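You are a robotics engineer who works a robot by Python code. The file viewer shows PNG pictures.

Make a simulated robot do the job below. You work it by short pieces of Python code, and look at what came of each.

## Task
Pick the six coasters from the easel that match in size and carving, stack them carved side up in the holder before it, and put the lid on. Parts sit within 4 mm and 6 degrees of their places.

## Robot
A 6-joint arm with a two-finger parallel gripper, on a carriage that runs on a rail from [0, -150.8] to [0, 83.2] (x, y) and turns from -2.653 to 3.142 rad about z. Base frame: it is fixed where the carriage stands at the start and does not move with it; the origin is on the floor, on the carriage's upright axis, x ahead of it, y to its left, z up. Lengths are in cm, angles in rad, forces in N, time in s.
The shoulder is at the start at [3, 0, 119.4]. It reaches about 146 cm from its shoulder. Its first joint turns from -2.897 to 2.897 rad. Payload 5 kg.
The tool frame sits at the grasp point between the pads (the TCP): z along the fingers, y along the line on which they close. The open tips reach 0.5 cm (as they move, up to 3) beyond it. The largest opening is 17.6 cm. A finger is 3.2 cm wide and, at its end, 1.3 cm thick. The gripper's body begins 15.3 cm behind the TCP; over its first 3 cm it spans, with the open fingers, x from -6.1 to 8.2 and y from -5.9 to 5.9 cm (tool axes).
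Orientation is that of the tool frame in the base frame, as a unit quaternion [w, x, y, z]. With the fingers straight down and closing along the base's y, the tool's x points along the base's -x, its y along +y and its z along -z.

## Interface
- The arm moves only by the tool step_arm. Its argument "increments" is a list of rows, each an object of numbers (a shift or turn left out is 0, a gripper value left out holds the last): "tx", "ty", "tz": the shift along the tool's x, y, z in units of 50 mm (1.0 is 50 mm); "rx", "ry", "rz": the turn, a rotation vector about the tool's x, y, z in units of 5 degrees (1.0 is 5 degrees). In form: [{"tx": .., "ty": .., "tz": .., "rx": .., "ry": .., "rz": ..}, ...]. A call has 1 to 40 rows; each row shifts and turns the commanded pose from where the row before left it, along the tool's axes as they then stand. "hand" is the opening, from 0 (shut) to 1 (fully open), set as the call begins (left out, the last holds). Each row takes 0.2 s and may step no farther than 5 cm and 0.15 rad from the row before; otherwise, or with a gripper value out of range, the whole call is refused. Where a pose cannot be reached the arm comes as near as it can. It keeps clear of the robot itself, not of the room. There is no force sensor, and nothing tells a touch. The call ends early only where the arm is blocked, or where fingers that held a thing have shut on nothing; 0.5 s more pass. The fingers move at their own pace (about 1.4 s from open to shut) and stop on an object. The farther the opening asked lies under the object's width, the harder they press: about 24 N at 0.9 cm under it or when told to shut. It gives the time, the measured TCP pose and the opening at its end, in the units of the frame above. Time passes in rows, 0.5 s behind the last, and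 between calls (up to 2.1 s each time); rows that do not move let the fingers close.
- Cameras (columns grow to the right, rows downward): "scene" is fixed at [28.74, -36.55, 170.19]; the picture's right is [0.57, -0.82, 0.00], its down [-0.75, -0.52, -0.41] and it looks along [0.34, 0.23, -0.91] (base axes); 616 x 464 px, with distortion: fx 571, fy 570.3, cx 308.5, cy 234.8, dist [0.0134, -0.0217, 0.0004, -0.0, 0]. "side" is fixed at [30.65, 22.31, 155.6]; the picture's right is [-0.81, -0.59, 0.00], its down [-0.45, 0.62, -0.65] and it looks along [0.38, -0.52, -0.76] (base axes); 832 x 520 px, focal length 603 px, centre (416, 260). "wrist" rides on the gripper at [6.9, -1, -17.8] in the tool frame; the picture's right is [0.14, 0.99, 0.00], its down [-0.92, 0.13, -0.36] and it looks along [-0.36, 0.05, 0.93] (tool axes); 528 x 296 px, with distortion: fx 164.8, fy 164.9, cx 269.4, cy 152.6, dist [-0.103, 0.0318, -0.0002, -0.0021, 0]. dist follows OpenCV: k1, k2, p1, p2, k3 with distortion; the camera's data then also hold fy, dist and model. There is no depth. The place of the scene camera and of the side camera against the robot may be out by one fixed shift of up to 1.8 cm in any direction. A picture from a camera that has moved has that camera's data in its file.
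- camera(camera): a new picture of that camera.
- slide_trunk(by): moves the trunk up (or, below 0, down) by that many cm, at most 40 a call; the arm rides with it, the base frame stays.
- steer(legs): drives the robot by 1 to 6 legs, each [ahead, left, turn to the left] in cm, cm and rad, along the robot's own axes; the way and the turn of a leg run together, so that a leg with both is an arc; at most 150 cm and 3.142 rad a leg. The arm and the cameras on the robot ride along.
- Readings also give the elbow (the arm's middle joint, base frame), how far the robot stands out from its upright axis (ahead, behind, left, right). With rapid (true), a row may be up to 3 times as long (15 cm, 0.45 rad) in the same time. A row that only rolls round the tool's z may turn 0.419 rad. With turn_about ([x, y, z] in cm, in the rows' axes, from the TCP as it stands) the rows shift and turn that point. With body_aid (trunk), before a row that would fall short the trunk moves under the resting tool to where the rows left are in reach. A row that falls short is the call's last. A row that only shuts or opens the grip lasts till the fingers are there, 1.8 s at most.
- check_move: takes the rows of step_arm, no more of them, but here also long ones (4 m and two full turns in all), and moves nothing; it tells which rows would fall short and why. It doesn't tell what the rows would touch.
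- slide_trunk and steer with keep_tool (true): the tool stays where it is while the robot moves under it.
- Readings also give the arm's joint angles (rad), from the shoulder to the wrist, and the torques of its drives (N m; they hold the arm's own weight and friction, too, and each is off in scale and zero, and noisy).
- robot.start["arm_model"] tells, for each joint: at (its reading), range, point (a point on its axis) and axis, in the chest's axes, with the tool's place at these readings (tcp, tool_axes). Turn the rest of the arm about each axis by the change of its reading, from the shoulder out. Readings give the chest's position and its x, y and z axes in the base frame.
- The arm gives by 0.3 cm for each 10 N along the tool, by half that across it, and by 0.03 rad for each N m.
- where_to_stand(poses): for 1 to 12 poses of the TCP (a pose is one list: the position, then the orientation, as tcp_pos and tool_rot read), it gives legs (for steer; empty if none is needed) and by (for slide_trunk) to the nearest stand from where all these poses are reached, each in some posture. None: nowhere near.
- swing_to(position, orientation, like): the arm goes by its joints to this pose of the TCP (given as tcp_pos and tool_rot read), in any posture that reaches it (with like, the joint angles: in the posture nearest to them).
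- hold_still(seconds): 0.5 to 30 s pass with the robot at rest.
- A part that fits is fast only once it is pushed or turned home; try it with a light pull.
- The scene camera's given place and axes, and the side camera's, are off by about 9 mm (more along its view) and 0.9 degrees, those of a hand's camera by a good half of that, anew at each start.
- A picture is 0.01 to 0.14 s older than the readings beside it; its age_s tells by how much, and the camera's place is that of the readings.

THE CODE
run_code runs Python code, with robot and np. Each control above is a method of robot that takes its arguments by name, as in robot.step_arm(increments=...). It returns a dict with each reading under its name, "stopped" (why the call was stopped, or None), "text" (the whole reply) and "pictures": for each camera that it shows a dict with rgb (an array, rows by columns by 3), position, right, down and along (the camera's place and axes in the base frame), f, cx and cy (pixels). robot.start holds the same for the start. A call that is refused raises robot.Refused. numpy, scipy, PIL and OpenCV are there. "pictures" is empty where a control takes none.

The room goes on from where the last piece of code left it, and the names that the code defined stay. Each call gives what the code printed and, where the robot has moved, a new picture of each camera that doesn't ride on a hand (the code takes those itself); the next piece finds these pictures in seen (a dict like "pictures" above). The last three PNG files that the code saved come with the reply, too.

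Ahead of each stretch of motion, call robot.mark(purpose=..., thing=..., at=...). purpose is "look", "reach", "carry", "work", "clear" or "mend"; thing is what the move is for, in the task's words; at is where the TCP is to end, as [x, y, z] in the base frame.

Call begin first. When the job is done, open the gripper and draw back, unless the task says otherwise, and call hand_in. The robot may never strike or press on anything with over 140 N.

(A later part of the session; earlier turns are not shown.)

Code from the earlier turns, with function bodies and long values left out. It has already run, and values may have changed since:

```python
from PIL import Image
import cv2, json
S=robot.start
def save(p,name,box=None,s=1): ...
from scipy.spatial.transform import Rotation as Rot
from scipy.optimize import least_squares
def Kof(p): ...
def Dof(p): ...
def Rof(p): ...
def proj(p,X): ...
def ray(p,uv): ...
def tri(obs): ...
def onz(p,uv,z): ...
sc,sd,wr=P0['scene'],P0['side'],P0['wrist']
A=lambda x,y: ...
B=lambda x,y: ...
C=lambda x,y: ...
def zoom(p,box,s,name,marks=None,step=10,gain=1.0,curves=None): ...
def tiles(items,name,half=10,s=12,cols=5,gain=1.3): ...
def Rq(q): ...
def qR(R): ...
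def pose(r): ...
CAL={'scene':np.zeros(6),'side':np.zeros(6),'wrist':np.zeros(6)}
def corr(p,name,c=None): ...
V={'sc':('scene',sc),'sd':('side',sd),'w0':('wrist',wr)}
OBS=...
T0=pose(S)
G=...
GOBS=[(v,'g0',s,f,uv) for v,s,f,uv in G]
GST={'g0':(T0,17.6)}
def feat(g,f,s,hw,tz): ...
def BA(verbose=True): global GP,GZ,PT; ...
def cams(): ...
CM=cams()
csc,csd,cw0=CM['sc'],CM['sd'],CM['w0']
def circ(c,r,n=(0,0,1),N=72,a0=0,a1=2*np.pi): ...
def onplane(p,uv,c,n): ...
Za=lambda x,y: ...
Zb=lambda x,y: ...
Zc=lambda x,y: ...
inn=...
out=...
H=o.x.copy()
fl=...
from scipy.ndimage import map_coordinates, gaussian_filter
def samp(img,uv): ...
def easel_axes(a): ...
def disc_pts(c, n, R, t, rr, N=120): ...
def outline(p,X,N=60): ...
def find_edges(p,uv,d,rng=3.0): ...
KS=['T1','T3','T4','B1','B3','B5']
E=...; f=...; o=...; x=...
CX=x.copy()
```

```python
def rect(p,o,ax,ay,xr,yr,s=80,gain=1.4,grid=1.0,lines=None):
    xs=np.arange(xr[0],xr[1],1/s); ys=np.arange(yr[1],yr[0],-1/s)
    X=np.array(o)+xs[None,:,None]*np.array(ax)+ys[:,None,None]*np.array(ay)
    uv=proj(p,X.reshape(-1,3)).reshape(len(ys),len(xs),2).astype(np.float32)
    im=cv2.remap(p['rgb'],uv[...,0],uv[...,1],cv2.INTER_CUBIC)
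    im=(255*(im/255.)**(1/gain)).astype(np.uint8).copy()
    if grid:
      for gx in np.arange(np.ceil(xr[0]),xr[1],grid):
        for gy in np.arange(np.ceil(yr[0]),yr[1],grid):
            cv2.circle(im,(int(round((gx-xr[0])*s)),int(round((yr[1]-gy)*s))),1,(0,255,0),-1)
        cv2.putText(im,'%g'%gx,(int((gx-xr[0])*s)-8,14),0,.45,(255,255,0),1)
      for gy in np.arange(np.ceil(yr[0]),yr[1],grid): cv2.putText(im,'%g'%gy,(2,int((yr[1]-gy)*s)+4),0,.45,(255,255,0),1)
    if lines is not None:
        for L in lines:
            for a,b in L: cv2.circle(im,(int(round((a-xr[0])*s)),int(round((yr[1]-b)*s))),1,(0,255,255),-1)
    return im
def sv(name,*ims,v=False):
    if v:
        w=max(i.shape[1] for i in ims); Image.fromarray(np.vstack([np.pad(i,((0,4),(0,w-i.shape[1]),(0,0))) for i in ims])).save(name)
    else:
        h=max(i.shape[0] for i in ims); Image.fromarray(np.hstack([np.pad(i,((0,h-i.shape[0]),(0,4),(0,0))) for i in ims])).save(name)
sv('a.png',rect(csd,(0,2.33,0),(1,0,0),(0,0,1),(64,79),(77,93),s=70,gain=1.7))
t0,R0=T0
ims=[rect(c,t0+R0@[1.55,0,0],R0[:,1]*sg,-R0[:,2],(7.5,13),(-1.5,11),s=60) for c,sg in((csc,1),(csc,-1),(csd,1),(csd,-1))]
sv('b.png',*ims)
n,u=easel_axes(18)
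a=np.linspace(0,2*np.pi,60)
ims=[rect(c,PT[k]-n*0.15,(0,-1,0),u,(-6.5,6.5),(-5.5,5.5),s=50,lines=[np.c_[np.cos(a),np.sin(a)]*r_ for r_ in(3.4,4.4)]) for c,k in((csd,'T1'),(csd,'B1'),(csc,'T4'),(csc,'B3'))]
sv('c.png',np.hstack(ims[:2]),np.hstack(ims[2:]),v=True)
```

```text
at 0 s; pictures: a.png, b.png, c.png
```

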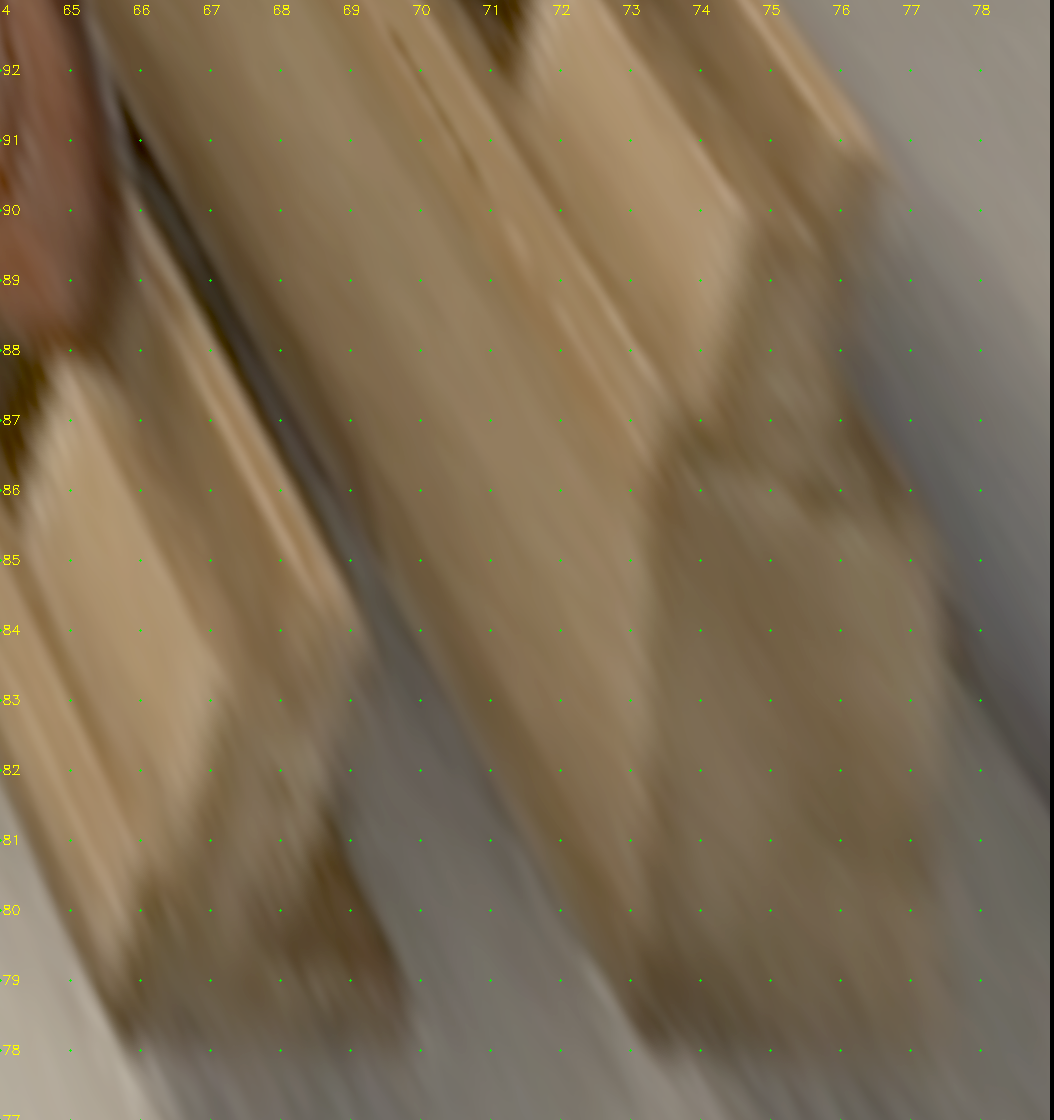

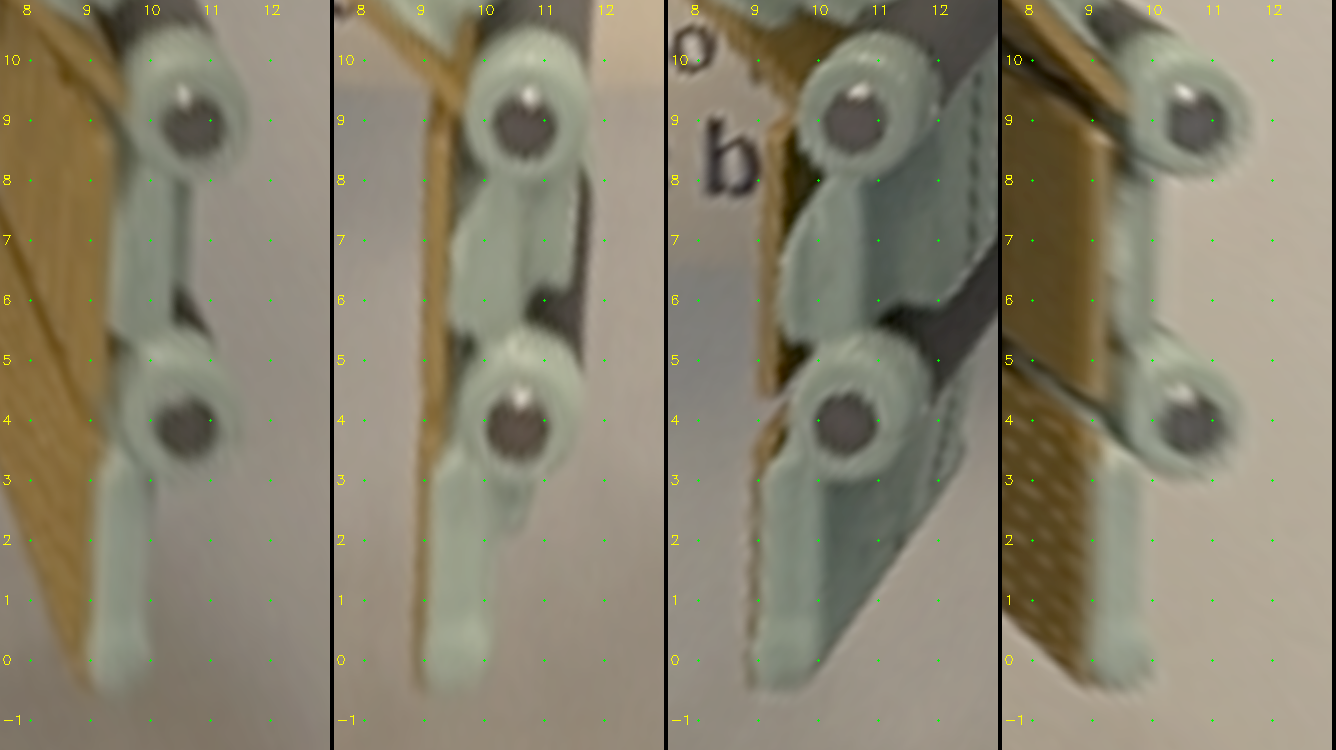

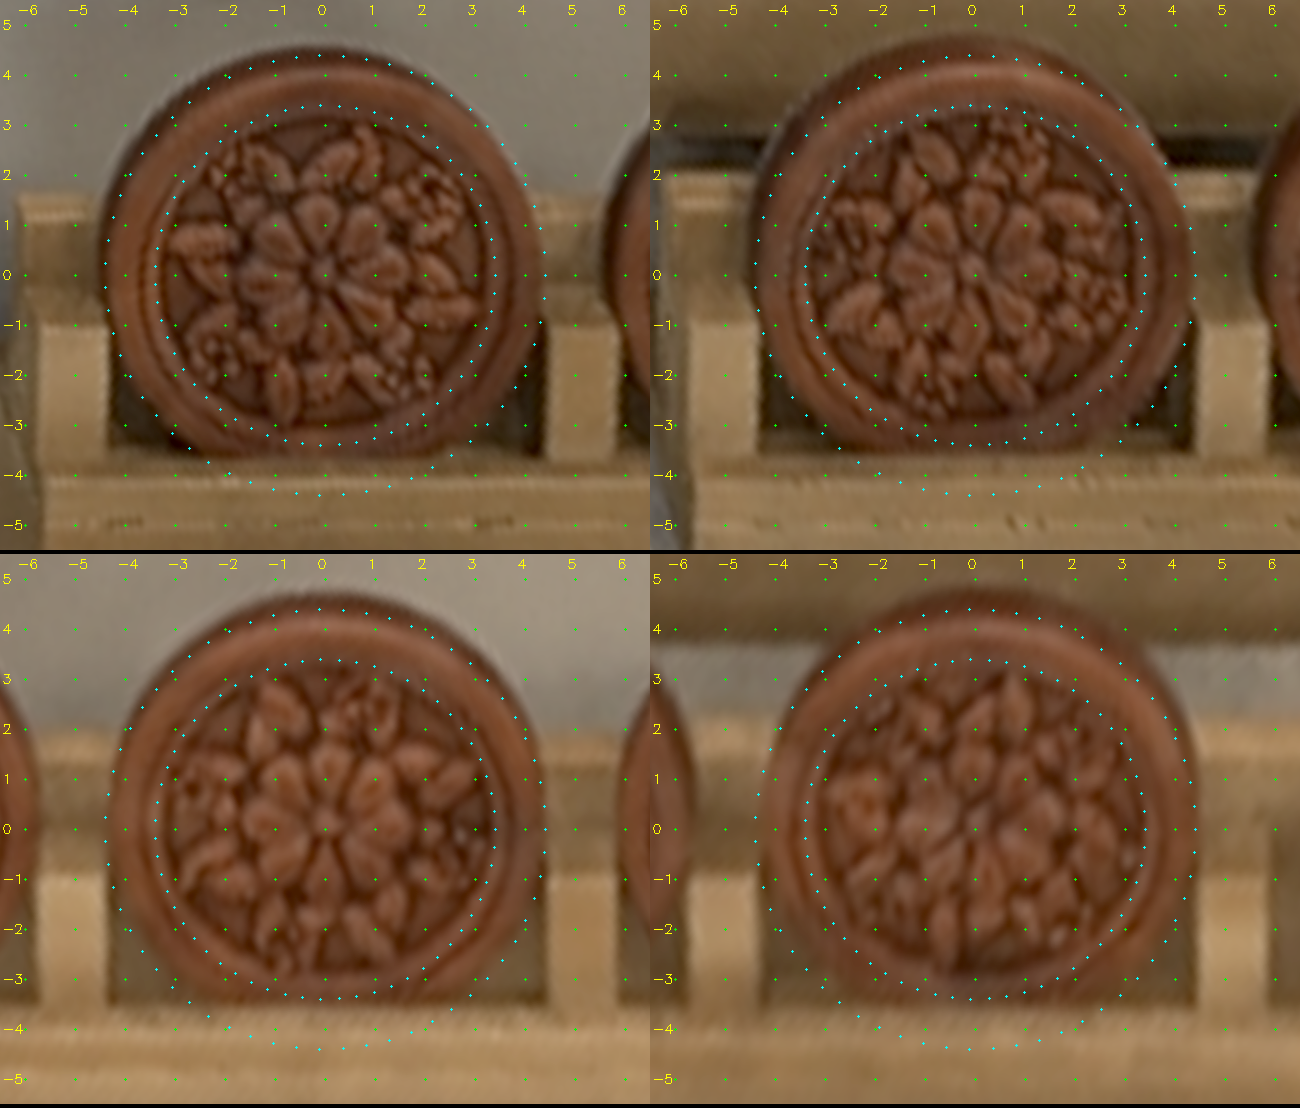

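```python
AM=S['arm_model']; CH=np.array(S['chest position'])
Q0=np.array(AM['at']); RG=np.array(AM['range']); JI=[0,1,3,4,5,6]
def FK(q,allp=False):
    R=np.eye(3);t=np.zeros(3);Ps=[]
    for i in range(7):
        a=np.array(AM['axis'][i]);p=np.array(AM['point'][i]);Ps.append(R@p+t+CH)
        if not a.any(): continue
        Ri=Rot.from_rotvec(a/np.linalg.norm(a)*(q[i]-Q0[i])).as_matrix()
        t=t+R@(p-Ri@p);R=R@Ri
    Rt=R@Rot.from_matrix(np.array(AM['tool_axes']).T).as_matrix(); P=R@np.array(AM['tcp'])+t+CH
    return (P,Rt,Ps) if allp else (P,Rt)
def IK(P,R,q0):
    def f(x):
        q=np.zeros(7);q[JI]=x;p,r=FK(q);return np.r_[p-P,30*Rot.from_matrix(r@R.T).as_rotvec()]
    o=least_squares(f,np.array(q0)[JI]);q=np.zeros(7);q[JI]=o.x;return q,np.abs(o.fun).max()
RD=np.diag([-1.,1,-1])
def Rtool(pitch,yaw=0): return Rot.from_euler('z',yaw,degrees=True).as_matrix()@Rot.from_euler('y',pitch-90,degrees=True).as_matrix()@RD
print(Rtool(53).round(2))
CC={k:CX[3+3*i:6+3*i] for i,k in enumerate(KS)}
off=np.array([-0.95,0,2.4])
for k in KS:
    R=Rtool(53);q,e=IK(CC[k]-R@off,R,[.3,.5,0,2.2,0,-.5,0]);print(k,np.degrees(q).round(0),round(e,3))
Hc=np.array([H[0],H[1],84.5])
for yaw,q0 in((52.5,[0,.5,0,2,.5,.8,-1]),(-127.5,[.5,.5,0,2.2,1,-.6,1.5])):
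    R=Rtool(125,yaw);q,e=IK(Hc-R@off,R,q0);print(yaw,np.degrees(q).round(0),round(e,3),[p.round(0) for p in FK(q,True)[2][3:6:2]])
print(np.degrees(RG).round(0))
# groove fit for lean
def groove(p,c,n,r0,w=0.22):
    out=[]
    for a in np.linspace(0,2*np.pi,48,endpoint=False):
        rs=np.arange(r0-w,r0+w,.01); X=np.array([circ(c,r_,n,1,a,a)[0] for r_ in rs]); uv=proj(p,X)
        g=gaussian_filter(samp(p['rgb'],uv)[:,0],3); i=np.argmin(g)
        if 4<i<len(rs)-5 and min(g[0],g[-1])-g[i]>4: out.append(uv[i])
    return np.array(out)
x=np.r_[17.5,3.65,75.1,-44.13,90.45]
for r0 in(3.65,3.0):
  x[1]=r0
  for itn in range(3):
    n,u=easel_axes(x[0]); Eg={v:groove(CM[v],x[2:5],n,x[1]) for v in('sc','sd')}
    f=lambda x:np.concatenate([np.linalg.norm(onplane(CM[v],Eg[v],x[2:5],easel_axes(x[0])[0])-x[2:5],axis=1)-x[1] for v in Eg])
    o=least_squares(f,x,loss='soft_l1',f_scale=.04);x=o.x
  print('T5',x.round(2),np.std(o.fun).round(3),len(o.fun))
for k in KS:
  x=np.r_[17.5,3.65,PT[k]-0.25*easel_axes(17.5)[0]]
  for itn in range(3):
    n,u=easel_axes(x[0]); Eg={v:groove(CM[v],x[2:5],n,x[1]) for v in('sc','sd')}
    f=lambda x:np.concatenate([np.linalg.norm(onplane(CM[v],Eg[v],x[2:5],easel_axes(x[0])[0])-x[2:5],axis=1)-x[1] for v in Eg if len(Eg[v])])
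    o=least_squares(f,x,loss='soft_l1',f_scale=.04);x=o.x
  print(k,x.round(2),np.std(o.fun).round(3),len(o.fun))
```

```text
[[-0.8  0.   0.6]
 [ 0.   1.   0. ]
 [-0.6  0.  -0.8]]
T1 [  4.  41.   0. 139.  -4. -38.  -0.] 0.0
T3 [ 25.  42.   0. 133. -29. -33.   4.] 0.0
T4 [ 34.  43.   0. 127. -44. -29.  12.] 0.0
B1 [  5.  50.   0. 148.  -3. -55.  -2.] 0.0
B3 [ 29.  49.   0. 140. -24. -45.  -6.] 0.0
B5 [ 46.  50.   0. 125. -52. -33.   7.] 0.0
52.5 [ -6.  48.   0. 123. -39.  42. -10.] 0.0 [array([ 54.,   5., 160.]), array([ 66.,   6., 114.])]
-127.5 [ 33.  46.   0. 144. -72. -37. 163.] 0.0 [array([ 45., -27., 161.]), array([ 42., -25., 114.])]
[[-164.  164.]
 [ -84.  118.]
 [   0.    0.]
 [   2.  147.]
 [-164.  164.]
 [-115.  115.]
 [-172.  172.]]
T5 [ 15.39   3.69  75.17 -44.17  90.42] 0.034 41
T5 [ 14.6    3.06  75.18 -44.23  90.29] 0.035 48
T1 [15.23  3.7  75.12 -3.44 90.51] 0.024 41
T3 [ 14.31   3.7   75.15 -23.78  90.49] 0.029 52
T4 [ 14.38   3.68  75.17 -33.96  90.49] 0.03 46
B1 [15.03  3.7  67.57 -3.43 83.99] 0.031 34
B3 [ 14.62   3.69  67.58 -23.77  84.  ] 0.031 36
B5 [ 13.58   3.7   67.64 -44.17  83.9 ] 0.036 32
at 0 s; pictures: none, as the robot has not moved
```

```python
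n,u=easel_axes(15)
GC={}
for k in KS:
  x=np.r_[PT[k]-0.2*n]
  for itn in range(3):
    Eg={v:groove(CM[v],x,n,3.695) for v in('sc','sd')}
    f=lambda x:np.concatenate([np.linalg.norm(onplane(CM[v],Eg[v],x,n)-x,axis=1)-3.695 for v in Eg if len(Eg[v])])
    o=least_squares(f,x,loss='soft_l1',f_scale=.04);x=o.x
  GC[k]=x;print(k,x.round(2),[len(e) for e in Eg.values()])
for rr in(0.15,0.25,0.35):
  x=np.array([4.4,0.85])
  for itn in range(3):
    E={}
    for k in KS:
        for v in('sc','sd','w0'):
            uv,d=outline(CM[v],disc_pts(GC[k]+n*(x[1]/2-.03),n,x[0],x[1],rr)); e=find_edges(CM[v],uv,d,2.2)
            if len(e): e=e[(onplane(CM[v],e[:,:2],GC[k]+n*.4,n)-GC[k])@u>0.8]
            E[k,v]=e
    def f(x,sep=False):
        r={}
        for k in KS:
            X=disc_pts(GC[k]+n*(x[1]/2-.03),n,x[0],x[1],rr)
            for v in('sc','sd','w0'):
                e=E[k,v]
                if len(e): r[k,v]=(proj(CM[v],X)@e[:,2:].T).max(0)-(e[:,:2]*e[:,2:]).sum(1)
        return r if sep else np.concatenate(list(r.values()))
    o=least_squares(f,x,loss='soft_l1',f_scale=.3);x=o.x
  print(rr,x.round(3),np.std(o.fun).round(3),len(o.fun))
print({k:v.mean().round(2) for k,v in f(x,True).items()})
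# triangulate horizontal edges: profile along u in the gap between coasters from 3 cams
ims=[]
for k,dy in(('T3',-5.09),('B3',5.09)):
  for c in(csc,csd,cw0):
    ims.append(rect(c,GC[k]+[0,dy,0],(0,-1,0),u,(-1.5,1.5),(-5.5,5.5),s=75))
sv('a.png',*ims)
for k,dy in(('T3',-5.09),('B3',5.09)):
  for c in(csc,csd,cw0):
    d=c['position']-GC[k]-[0,dy,0];print(k,'slope u per -n',(d@u/-(d@n)).round(3),'dist n',(d@n).round(1))
La=lambda x,y:(400+x/11-.5,332+y/11-.5); Lb=lambda x,y:(492+x/12-.5,205+y/12-.5); Lc=lambda x,y:(152+x/14-.5,y/14-.5)
LIDOBS=[('sc',[La(*q) for q in[(190,470),(220,610),(320,740),(430,803),(540,820),(660,790),(760,715),(825,560),(235,280)]]),('sd',[Lb(*q) for q in[(350,630),(460,670),(560,680),(680,660),(790,585),(845,460),(805,355),(700,265)]]),('w0',[Lc(*q) for q in[(400,100),(290,145),(500,120)]])]
f=lambda x:np.concatenate([np.linalg.norm(onz(CM[v],uv,x[2])[:,:2]-x[:2],axis=1)-x[3] for v,uv in LIDOBS])
o=least_squares(f,[54,-44,80,4.5]);print('lid groove',o.x.round(2),o.fun.round(2)); LG=o.x
```

```text
T1 [75.12 -3.44 90.52] [15, 26]
T3 [ 75.15 -23.78  90.5 ] [24, 29]
T4 [ 75.19 -33.96  90.49] [27, 19]
B1 [67.57 -3.43 83.97] [9, 24]
B3 [ 67.61 -23.78  83.98] [16, 18]
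B5 [ 67.64 -44.15  83.94] [19, 15]
0.15 [4.34  0.838] 0.353 373
0.25 [4.353 0.885] 0.343 371
0.35 [4.368 0.928] 0.343 368
{('T1', 'sc'): np.float64(-0.26), ('T1', 'sd'): np.float64(0.06), ('T1', 'w0'): np.float64(0.16), ('T3', 'sc'): np.float64(-0.17), ('T3', 'sd'): np.float64(0.1), ('T3', 'w0'): np.float64(0.45), ('T4', 'sc'): np.float64(-0.03), ('T4', 'sd'): np.float64(0.22), ('T4', 'w0'): np.float64(0.63), ('B1', 'sc'): np.float64(-0.46), ('B1', 'sd'): np.float64(-0.08), ('B1', 'w0'): np.float64(0.08), ('B3', 'sc'): np.float64(-0.26), ('B3', 'sd'): np.float64(0.03), ('B3', 'w0'): np.float64(0.45), ('B5', 'sc'): np.float64(-0.05), ('B5', 'sd'): np.float64(0.13), ('B5', 'w0'): np.float64(0.61)}
T3 slope u per -n 1.008 dist n -64.6
T3 slope u per -n 0.863 dist n -58.6
T3 slope u per -n 1.678 dist n -18.0
B3 slope u per -n 1.243 dist n -59.0
B3 slope u per -n 1.11 dist n -53.0
B3 slope u per -n 3.105 dist n -12.4
lid groove [ 54.91 -44.2   79.62   4.52] [-0.09 -0.02  0.03  0.07  0.06  0.01  0.03  0.03  0.09  0.01 -0.   -0.03
 -0.05 -0.13  0.01 -0.02 -0.12  0.09 -0.04  0.08]
at 0 s; pictures: a.png
```

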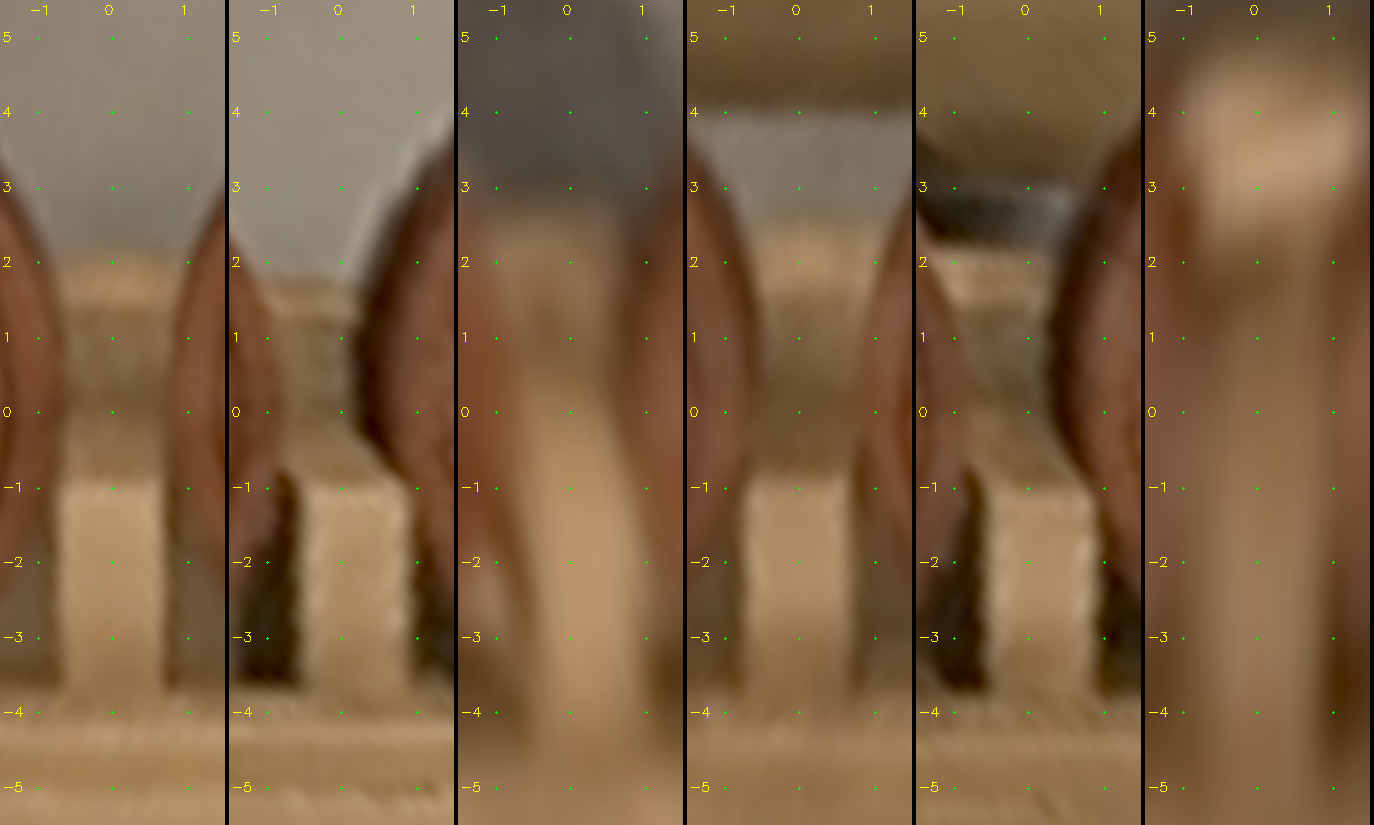

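```python
CH=np.array([0,0,119.4])
CMD=[np.array(AM['tcp'])+CH,RD.copy()]; LAST=S
TH=0.87; RC=4.35; TIPZ=2.7; SS=0.65
def Gt(): return np.array([-1.6+SS,0,TIPZ])
def rows_to(poses,start=None):
    p,R=start or CMD; rows=[]
    for P,Q in poses:
        t=R.T@(P-p)/5; r=np.degrees(Rot.from_matrix(R.T@Q).as_rotvec())/5
        rows.append(dict(zip(('tx','ty','tz','rx','ry','rz'),map(float,np.r_[t,r])))); p,R=P,Q
    return rows
def line(a,b,N=30):
    rv=Rot.from_matrix(b[1]@a[1].T).as_rotvec()
    return [(a[0]+(b[0]-a[0])*s,Rot.from_rotvec(rv*s).as_matrix()@a[1]) for s in np.linspace(0,1,N+1)[1:]]
def timed(path,v=3.6,w=0.11,ramp=3,start=None,vs=None):
    path=[tuple(start or CMD)]+list(path)
    vs=np.full(len(path)-1,v) if vs is None else np.array(vs)
    c=np.array([max(np.linalg.norm(b[0]-a[0])/vv,Rot.from_matrix(b[1]@a[1].T).magnitude()/w,1e-6) for a,b,vv in zip(path,path[1:],vs)])
    s=np.r_[0,np.cumsum(c)]
    for N in range(1,80):
        k=np.arange(N); wt=np.minimum(1,np.minimum(k+.7,N-k-.3)/ramp)
        if wt.sum()>=s[-1]: break
    out=[]
    for x in np.cumsum(wt)/wt.sum()*s[-1]:
        i=min(np.searchsorted(s,x)-1,len(c)-1); f=(x-s[i])/c[i]; a,b=path[i],path[i+1]
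        out.append((a[0]+(b[0]-a[0])*f,Rot.from_rotvec(Rot.from_matrix(b[1]@a[1].T).as_rotvec()*f).as_matrix()@a[1]))
    return out
LOG=[]
def rep(r):
    global LAST; LAST=r; p,R=pose(r); LOG.append((r,CMD[0].copy(),CMD[1].copy()))
    print('t',r['t'],'stop',r['stopped'],'tcp',p,'err',(p-CMD[0]).round(2),'rot',np.degrees(Rot.from_matrix(R@CMD[1].T).as_rotvec()).round(2),'w',r['width'],'q',np.degrees(r['joint angles']).round(0),'tq',r['joint torques'],'trunk',r['trunk travel left (down, up)'])
def go(poses,hand=None):
    kw={} if hand is None else {'hand':float(hand/17.6)}
    r=robot.step_arm(increments=rows_to(poses),**kw); CMD[0],CMD[1]=poses[-1][0].copy(),poses[-1][1].copy(); rep(r)
    if r['stopped']: print(r['text'])
    return r
def gpose(c,dn=0,du=0,pitch=50):
    R=Rtool(pitch); return (c+n*(TH/2+dn)+u*du-R@Gt(),R)
def jpath(a,qa,b,qb0,N=40):
    qa,_=IK(*a,qa); qb,e=IK(*b,qb0); 
    return [FK(qa+(qb-qa)*s) for s in np.linspace(0,1,N+1)[1:-1]]+[b],qa,qb
pre=gpose(GC['T1'],-0.6,4.5)
path,qa,qb=jpath(CMD,Q0,pre,[0,.6,0,2.3,0,-.6,0]); print(np.degrees(qa).round(),np.degrees(qb).round())
P1=timed(path,v=2.6,w=0.08)
for P,R in P1: print((P+R@Gt()).round(1))
print(robot.check_move(increments=rows_to(P1))['text'])
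for dz in(0,5,10,15):
    P,R=gpose(GC['B1']);print(dz,np.degrees(IK(P-[0,0,dz],R,qb)[0]).round())
```

```text
[ 17.  32.   0. 106.  -0.  42. -17.] [  4.  37.   0. 140.  -4. -37.   0.]
[ 73.9 -20.7 104.1]
[ 74.4 -20.2 102.9]
[ 75.1 -19.3 101.2]
[ 75.9 -18.   99.3]
[ 76.6 -16.6  97.6]
[ 77.1 -14.9  96.2]
[ 77.5 -13.   95.1]
[ 77.6 -11.1  94.4]
[77.5 -9.1 94. ]
[77.2 -7.  94. ]
[76.7 -5.1 94.4]
[76.3 -3.9 94.7]
[76.1 -3.4 94.9]
every row is in reach
0 [  5.  51.   0. 149.  -4. -60.  -2.]
5 [  5.  58.   0. 148.  -3. -65.  -2.]
10 [  5.  64.   0. 145.  -3. -69.  -2.]
15 [  5.  69.   0. 143.  -3. -72.  -3.]
at 0 s; pictures: scene, side
```

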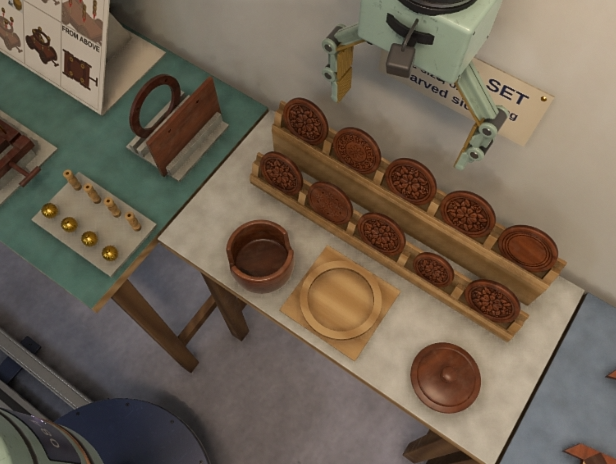

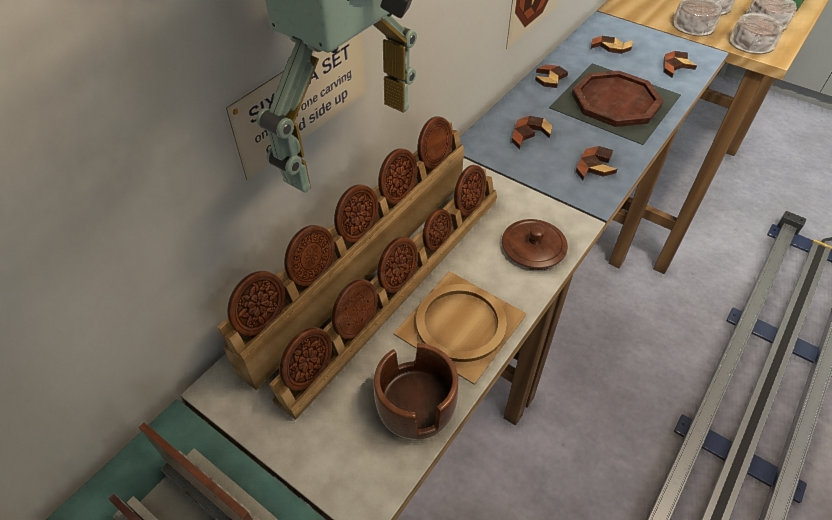

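```python
from math import comb
def bez(P,s):
    P=np.array(P,float);m=len(P)-1;return sum(comb(m,i)*s**i*(1-s)**(m-i)*P[i] for i in range(m+1))
def wpath(a,qa,b,qb0,ctrl,N=50,s0=0.,s1=1.,g=None):
    g=Gt() if g is None else g
    qa,_=IK(*a,qa); qb,e=IK(*b,qb0); pts_=[a[0]+a[1]@g]+list(ctrl)+[b[0]+b[1]@g]
    out=[];q=qa.copy();Q=[]
    for s in np.linspace(0,1,N+1)[1:-1]:
        f=np.clip((s-s0)/(s1-s0),0,1); q[4:]=qa[4:]+(qb[4:]-qa[4:])*f; X=bez(pts_,s)
        def r(x):
            q[[0,1,3]]=x;P,R=FK(q);return P+R@g-X
        q[[0,1,3]]=least_squares(r,q[[0,1,3]].copy()).x; out.append(FK(q));Q.append(q.copy())
    return out+[b],np.array(Q+[qb])
def boxpts(x,y,z,st=0.5):
    g=[np.linspace(a,b,max(2,int(abs(b-a)/st)+1)) for a,b in(x,y,z)]
    return np.stack(np.meshgrid(*g),-1).reshape(-1,3)
def toolpts(w,tz=None):
    tz=TIPZ if tz is None else tz; L=[]
    for s in(1,-1):
        L+=[boxpts((-1.6,1.6),(s*w/2,s*(w/2+1.3)),(tz-3.4,tz),.25),boxpts((-1.7,1.7),(s*w/2,s*(w/2+2.9)),(-15,tz-3.4),1)]
    L+=[boxpts((-6.1,9.5),(-6,6),(-24,-15.3),2)]
    return np.vstack(L)
ALLC={}
for r_,k in(('T','T3'),('B','B3')):
    for i in range(5): ALLC[r_+str(i+1)]=GC[k]+[0,(2-i)*10.18,0]
GONE=set(); HT=85.3; TAB=78.1; SLOT=-37.6
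def sdbox(Q,lo,hi):
    d=np.maximum(np.array(lo)-Q,Q-np.array(hi));return np.linalg.norm(np.maximum(d,0),axis=1)+np.minimum(d.max(1),0)
def clearance(X,skip=()):
    D={'wall':(82.7-X[:,0]).min(),'table':(X[:,2]-TAB).min()}
    for k,c in ALLC.items():
        if k in GONE or k in skip: continue
        d=X-c;Q=np.c_[d@n,np.hypot(d@u,d[:,1])];D[k]=sdbox(Q,(0,-9),(TH,RC)).min()
    for k in('T3','B3'):
        d=X-ALLC[k];Q=np.c_[d@n,d[:,1],d@u]
        D['board'+k[0]]=sdbox(Q,(TH,-26.1,-5),(TH+.65,26.1,.55)).min()
        D['lip'+k[0]]=sdbox(Q,(-.9,-26.1,-6),(-.23,26.1,-3.5)).min()
        Q2=Q.copy();Q2[:,1]=Q[:,1]-(np.clip(np.floor(Q[:,1]/10.18),-3,2)+.5)*10.18
        D['div'+k[0]]=sdbox(Q2,(-.23,-.68,-5),(TH,.68,-.69)).min()
    D['riser']=sdbox(X,(73.2,-50,78),(77.5,2.4,85.8)).min()
    d=X[:,:2]-H[:2];r=np.hypot(*d.T);a=(np.degrees(np.arctan2(d[:,1],d[:,0]))-SLOT)%180;a=np.minimum(a,180-a)
    D['holder']=sdbox(np.c_[r,X[:,2],np.radians(a-18)*r],(4.68,78,0),(5.5,HT,50)).min()
    D['lid']=sdbox(np.c_[np.hypot(*(X[:,:2]-LG[:2]).T),X[:,2]],(-9,78),(5.5,82.7)).min()
    D['stand']=sdbox(X,(60,11,78),(77,26,92)).min()
    k=min(D,key=D.get);return round(D[k],2),k
def chk(poses,w,held=None,skip=(),tz=None):
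    TP=toolpts(w,tz)
    for P,R in poses:
        print((P+R@Gt()).round(1),clearance(P+TP@R.T,skip),'' if held is None else clearance(P+held@R.T,skip))
pre=gpose(GC['T1'],-0.6,4.5)
e=pre[0]+pre[1]@Gt()
path,Q=wpath(CMD,Q0,pre,qb,[e+[-2.5,-1,5]])
P1=timed(path,v=2.4,w=0.075); chk(P1,9.1)
print(robot.check_move(increments=rows_to(P1))['text'])
```

```text
[ 73.7 -20.4 104.4] (np.float64(4.08), 'wall') 
[ 73.7 -19.1 104. ] (np.float64(4.55), 'wall') 
[ 73.7 -17.1 103.4] (np.float64(5.36), 'wall') 
[ 73.8 -14.9 102.6] (np.float64(6.33), 'wall') 
[ 73.9 -12.7 101.8] (np.float64(7.38), 'wall') 
[ 74.  -10.5 100.9] (np.float64(6.37), 'T1') 
[74.2 -8.5 99.9] (np.float64(5.35), 'T1') 
[74.5 -6.8 98.9] (np.float64(4.42), 'T1') 
[74.9 -5.4 97.8] (np.float64(3.63), 'T1') 
[75.3 -4.3 96.7] (np.float64(2.91), 'T1') 
[75.7 -3.7 95.8] (np.float64(2.21), 'T2') 
[76.  -3.5 95.2] (np.float64(1.71), 'T2') 
[76.1 -3.4 94.9] (np.float64(1.5), 'T2') 
every row is in reach
at 0 s; pictures: scene, side
```

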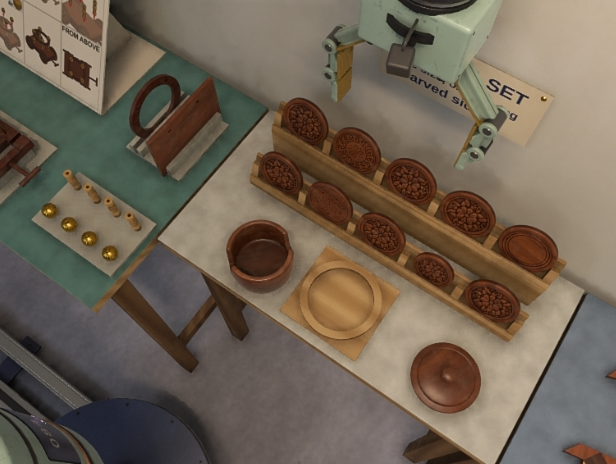

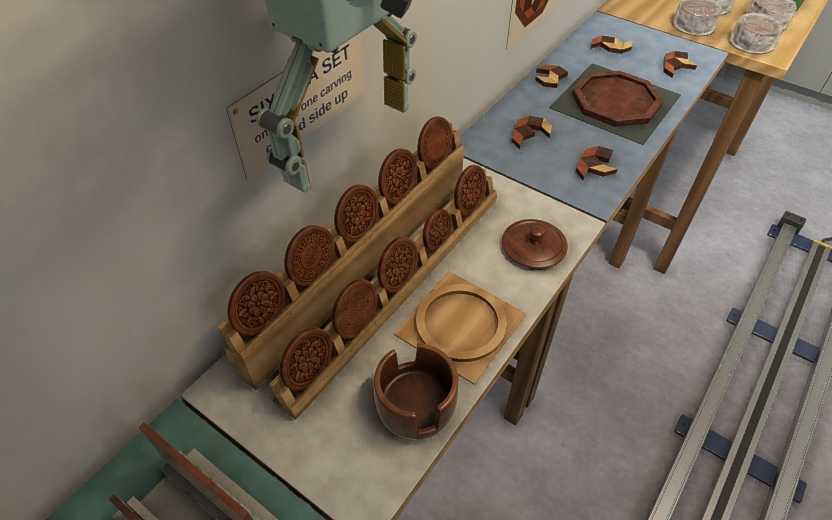

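```python
robot.mark(purpose='reach',thing='first matching coaster (top row, leftmost)',at=list(map(float,gpose(GC['T1'])[0])))
r=go(P1,hand=9.0)
print(r['pictures'].keys())
def snap():
    o={}
    for c in('scene','side','wrist'): o[c]=robot.camera(camera=c)['pictures'][c]
    return o
I1=snap(); R1=r
zoom(I1['wrist'],(0,0,528,296),3,'a.png',step=20,gain=1.3)
zoom(I1['side'],(190,190,400,400),6,'b.png',gain=1.5)
zoom(I1['scene'],(230,40,410,220),6,'c.png',gain=1.3)
print({k:v for k,v in I1['wrist'].items() if k!='rgb'})
```

```text
t 3.1 stop None tcp [73.72 -3.67 96.35] err [ 0.06 -0.23 -0.02] rot [ 0.25  0.01 -0.03] w 8.98 q [  4.  37.   0. 140.  -5. -37.   1.] tq [-3.51, -51.25, -2.4, -2.99, 0.08, -1.74, -0.28] trunk [-16.1, 18.9]
dict_keys([])
{'position': array([ 57.04,  -4.53, 105.5 ]), 'right': array([-0.1063,  0.9906, -0.0862]), 'down': array([0.4739, 0.1267, 0.8714]), 'along': array([ 0.8741,  0.0518, -0.4829]), 'f': 164.8, 'cx': 269.4, 'cy': 152.6, 'fy': 164.9, 'dist': array([-0.103 ,  0.0318, -0.0002, -0.0021,  0.    ]), 'model': 'radial', 'age_s': 0.018}
at 3 s; pictures: scene, side, a.png, b.png, c.png
```

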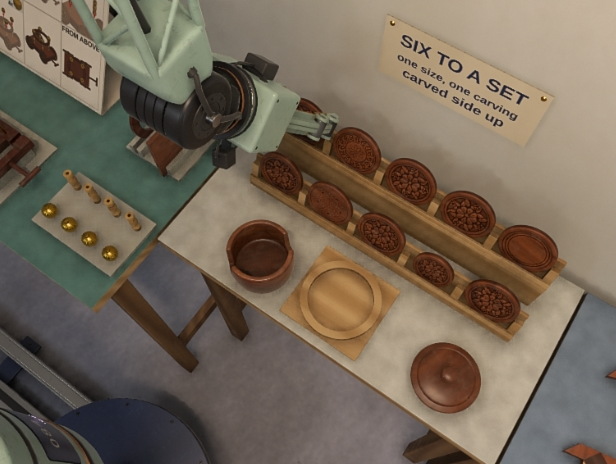

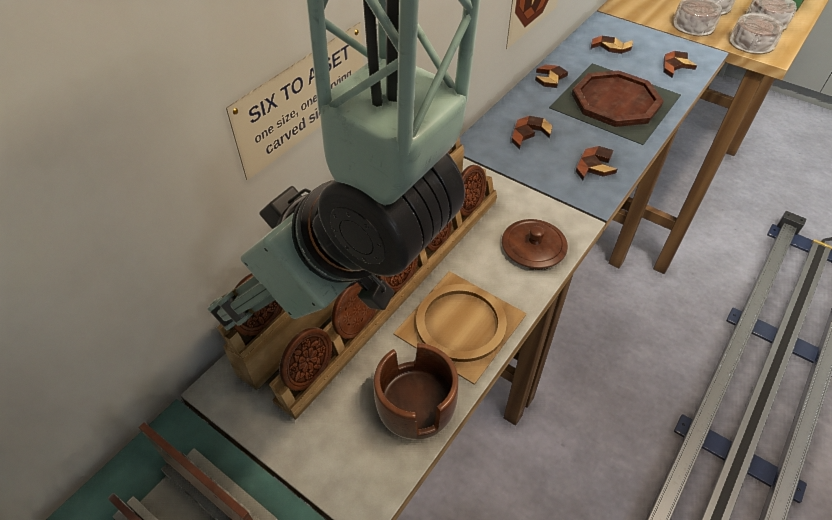

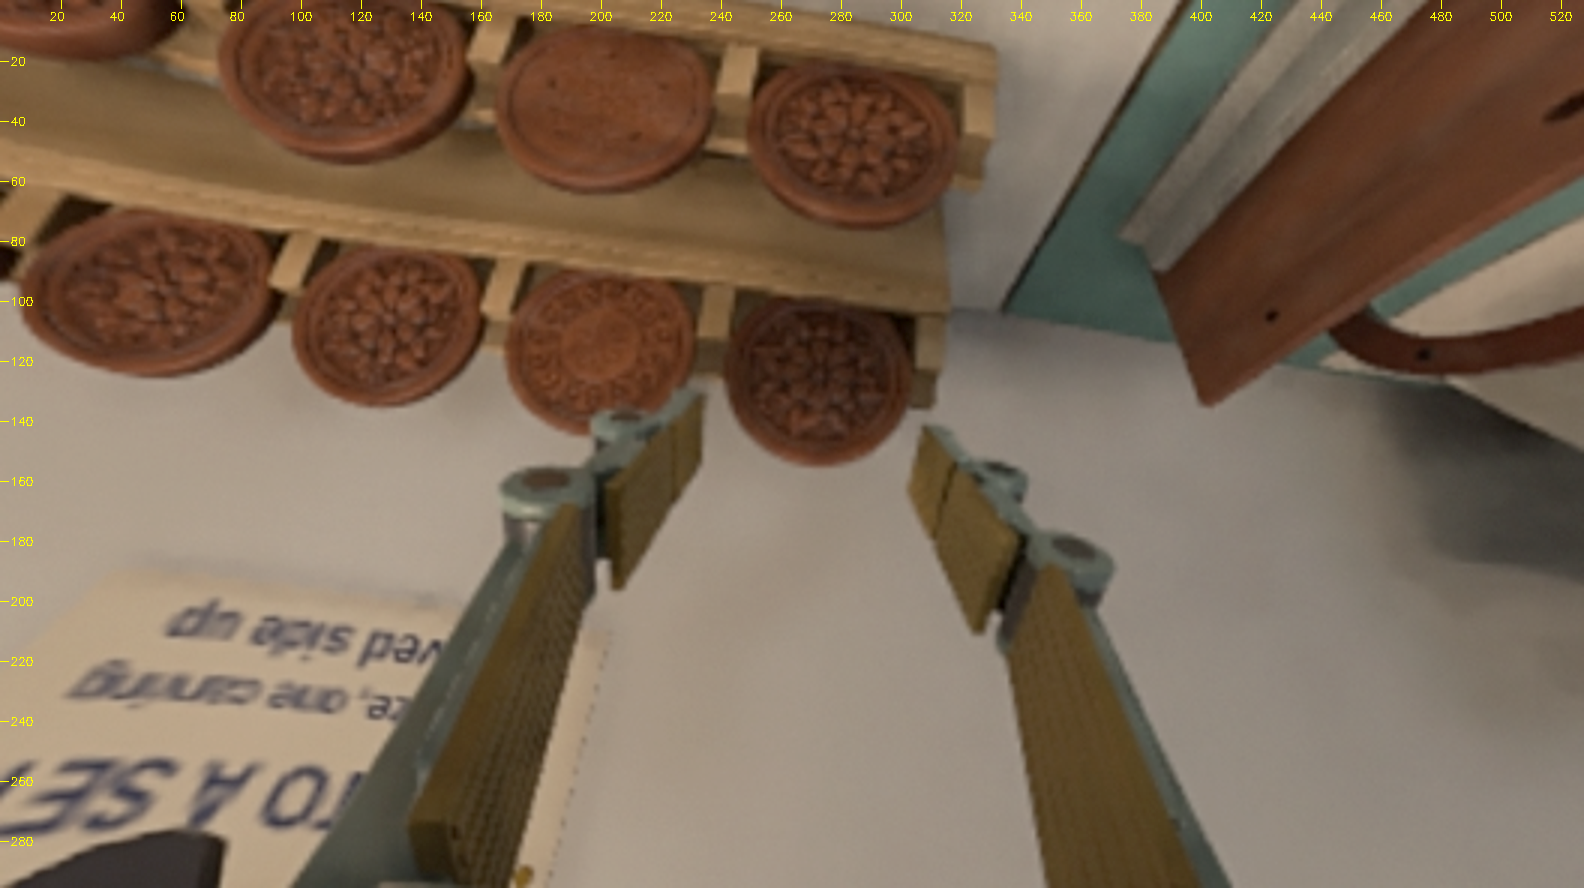

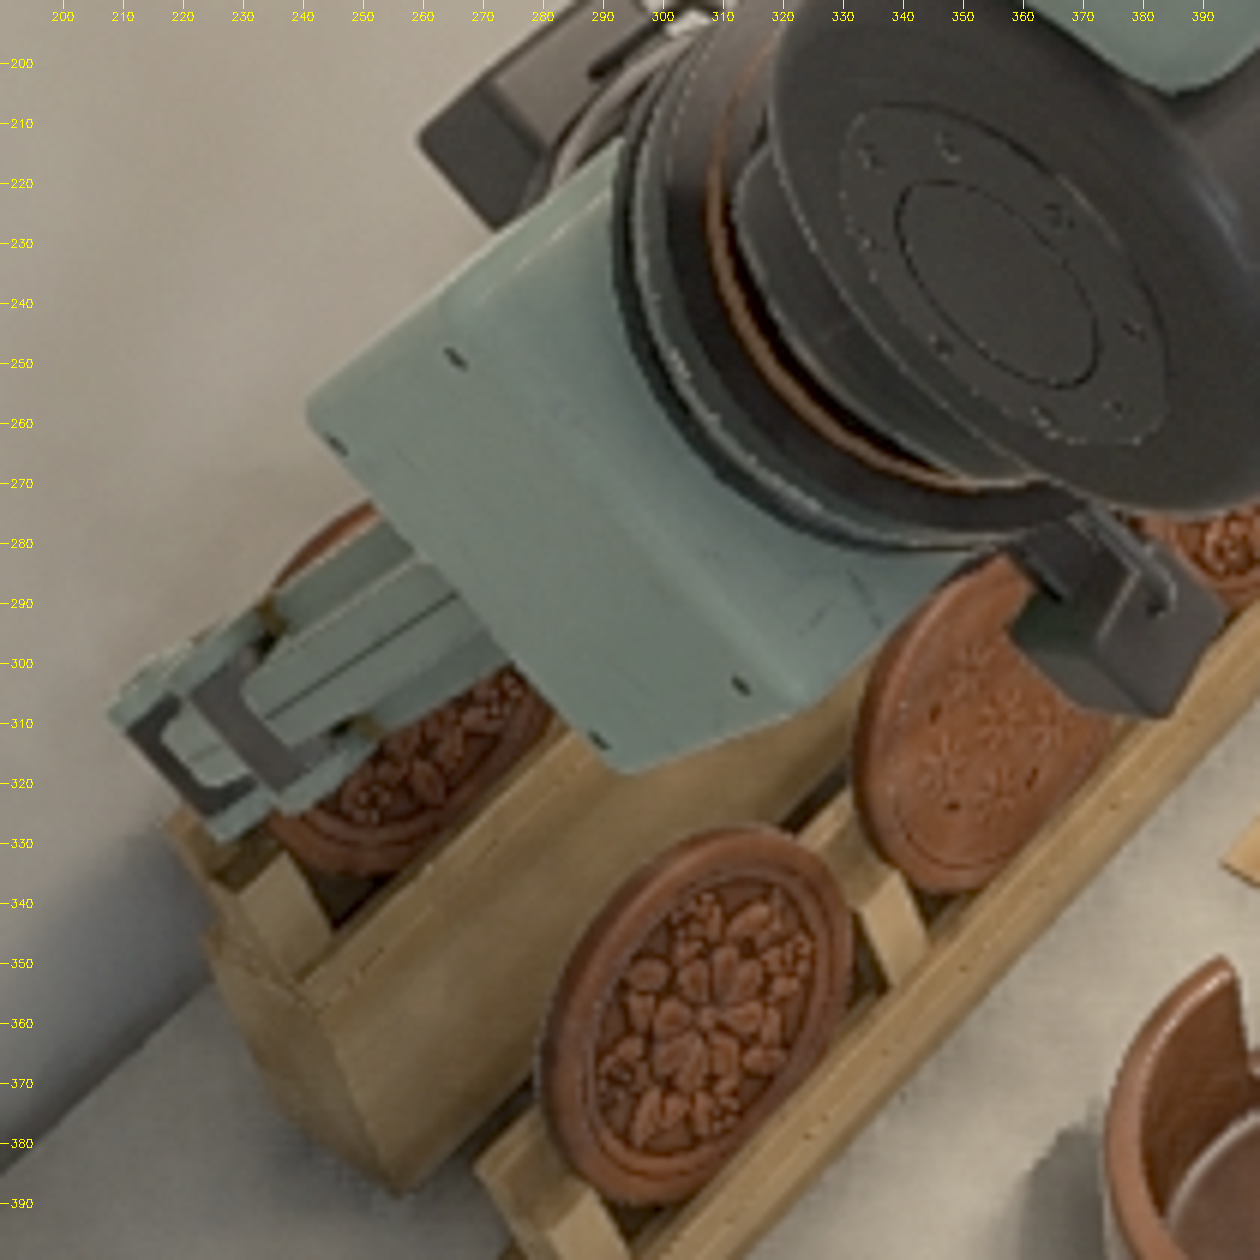

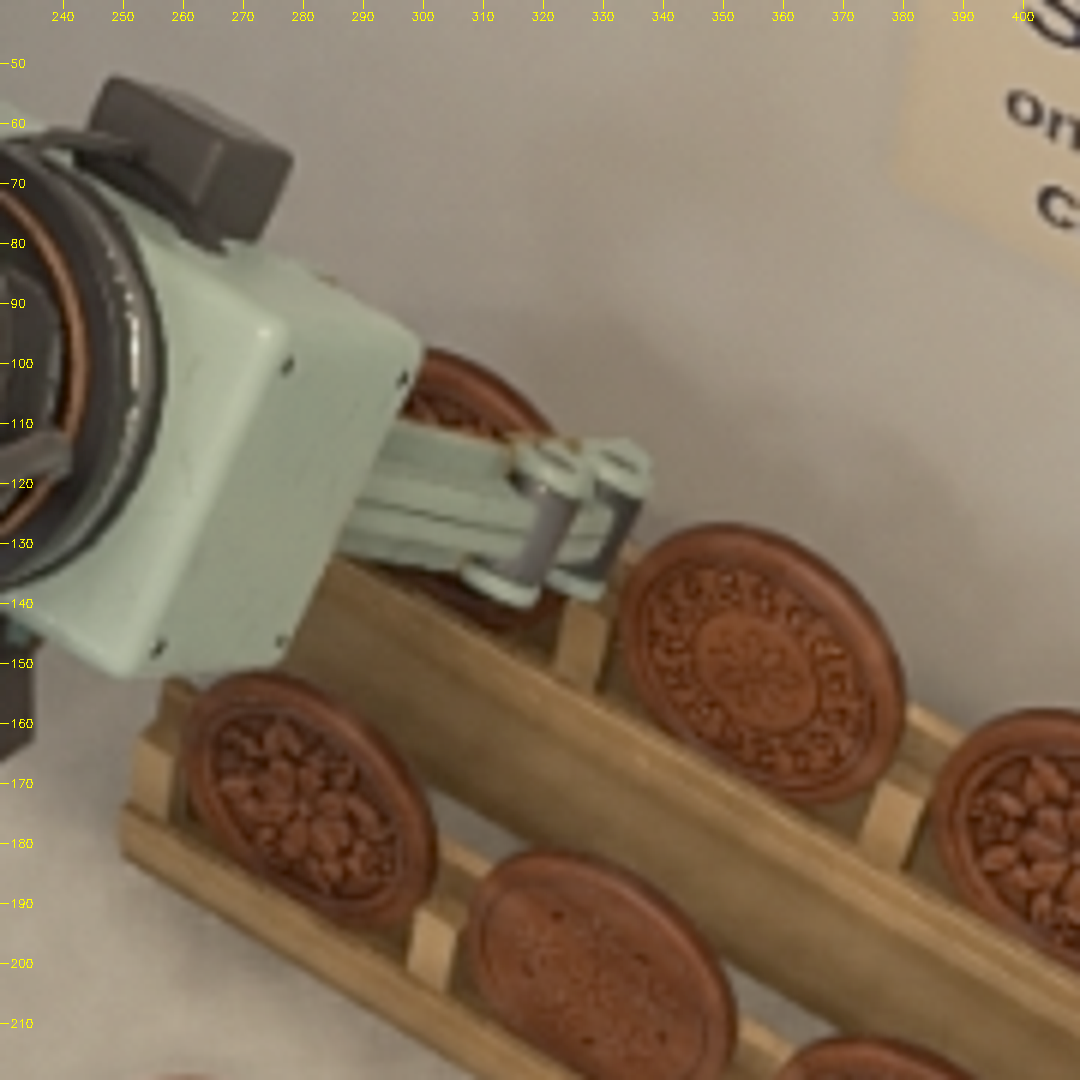

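```python
w1=corr(I1['wrist'],'wrist'); T1p=pose(R1)
mk=[proj(w1,PT[k])[0] for k in('T1','T3','T4','B1','B3','eTL','eBL','pinL')]
mk+=[proj(w1,T1p[0]+T1p[1]@feat(GP,f_,s_,4.58,2.7))[0] for f_ in('tipN','tipF','topN','topF','hub1','hub2') for s_ in(1,-1)]
zoom(I1['wrist'],(160,90,380,220),7,'a.png',marks=mk,gain=1.6)
zoom(I1['wrist'],(20,0,340,140),5,'b.png',marks=mk,gain=1.5)
it=[(k,w1,proj(w1,PT[k])[0]) for k in('T1','T3','T4','B1','B3','pinL')]+[('pinL',I1['scene'],proj(csc,PT['pinL'])[0]),('pinR',I1['side'],proj(csd,PT['pinR'])[0])]
for f_ in('hub1','hub2'):
    it.append((f_,I1['scene'],proj(csc,T1p[0]+T1p[1]@(np.array(feat(GP,f_,-1,4.58,2.7))*[-1,1,1]))[0]))
tiles(it,'c.png',half=12,s=12,gain=1.6)
print([(a,np.round(c,1)) for a,b,c in it])
```

```text
[('T1', array([272.3, 124.7])), ('T3', array([129.4, 106.4])), ('T4', array([54.3, 95.8])), ('B1', array([284.3,  44.5])), ('B3', array([117.4,  21.7])), ('pinL', array([173.6, 293. ])), ('pinL', array([392.1,  23. ])), ('pinR', array([356. ,  31.6])), ('hub1', array([333.4, 116.9])), ('hub2', array([322.5, 117. ]))]
at 3 s; pictures: a.png, b.png, c.png
```

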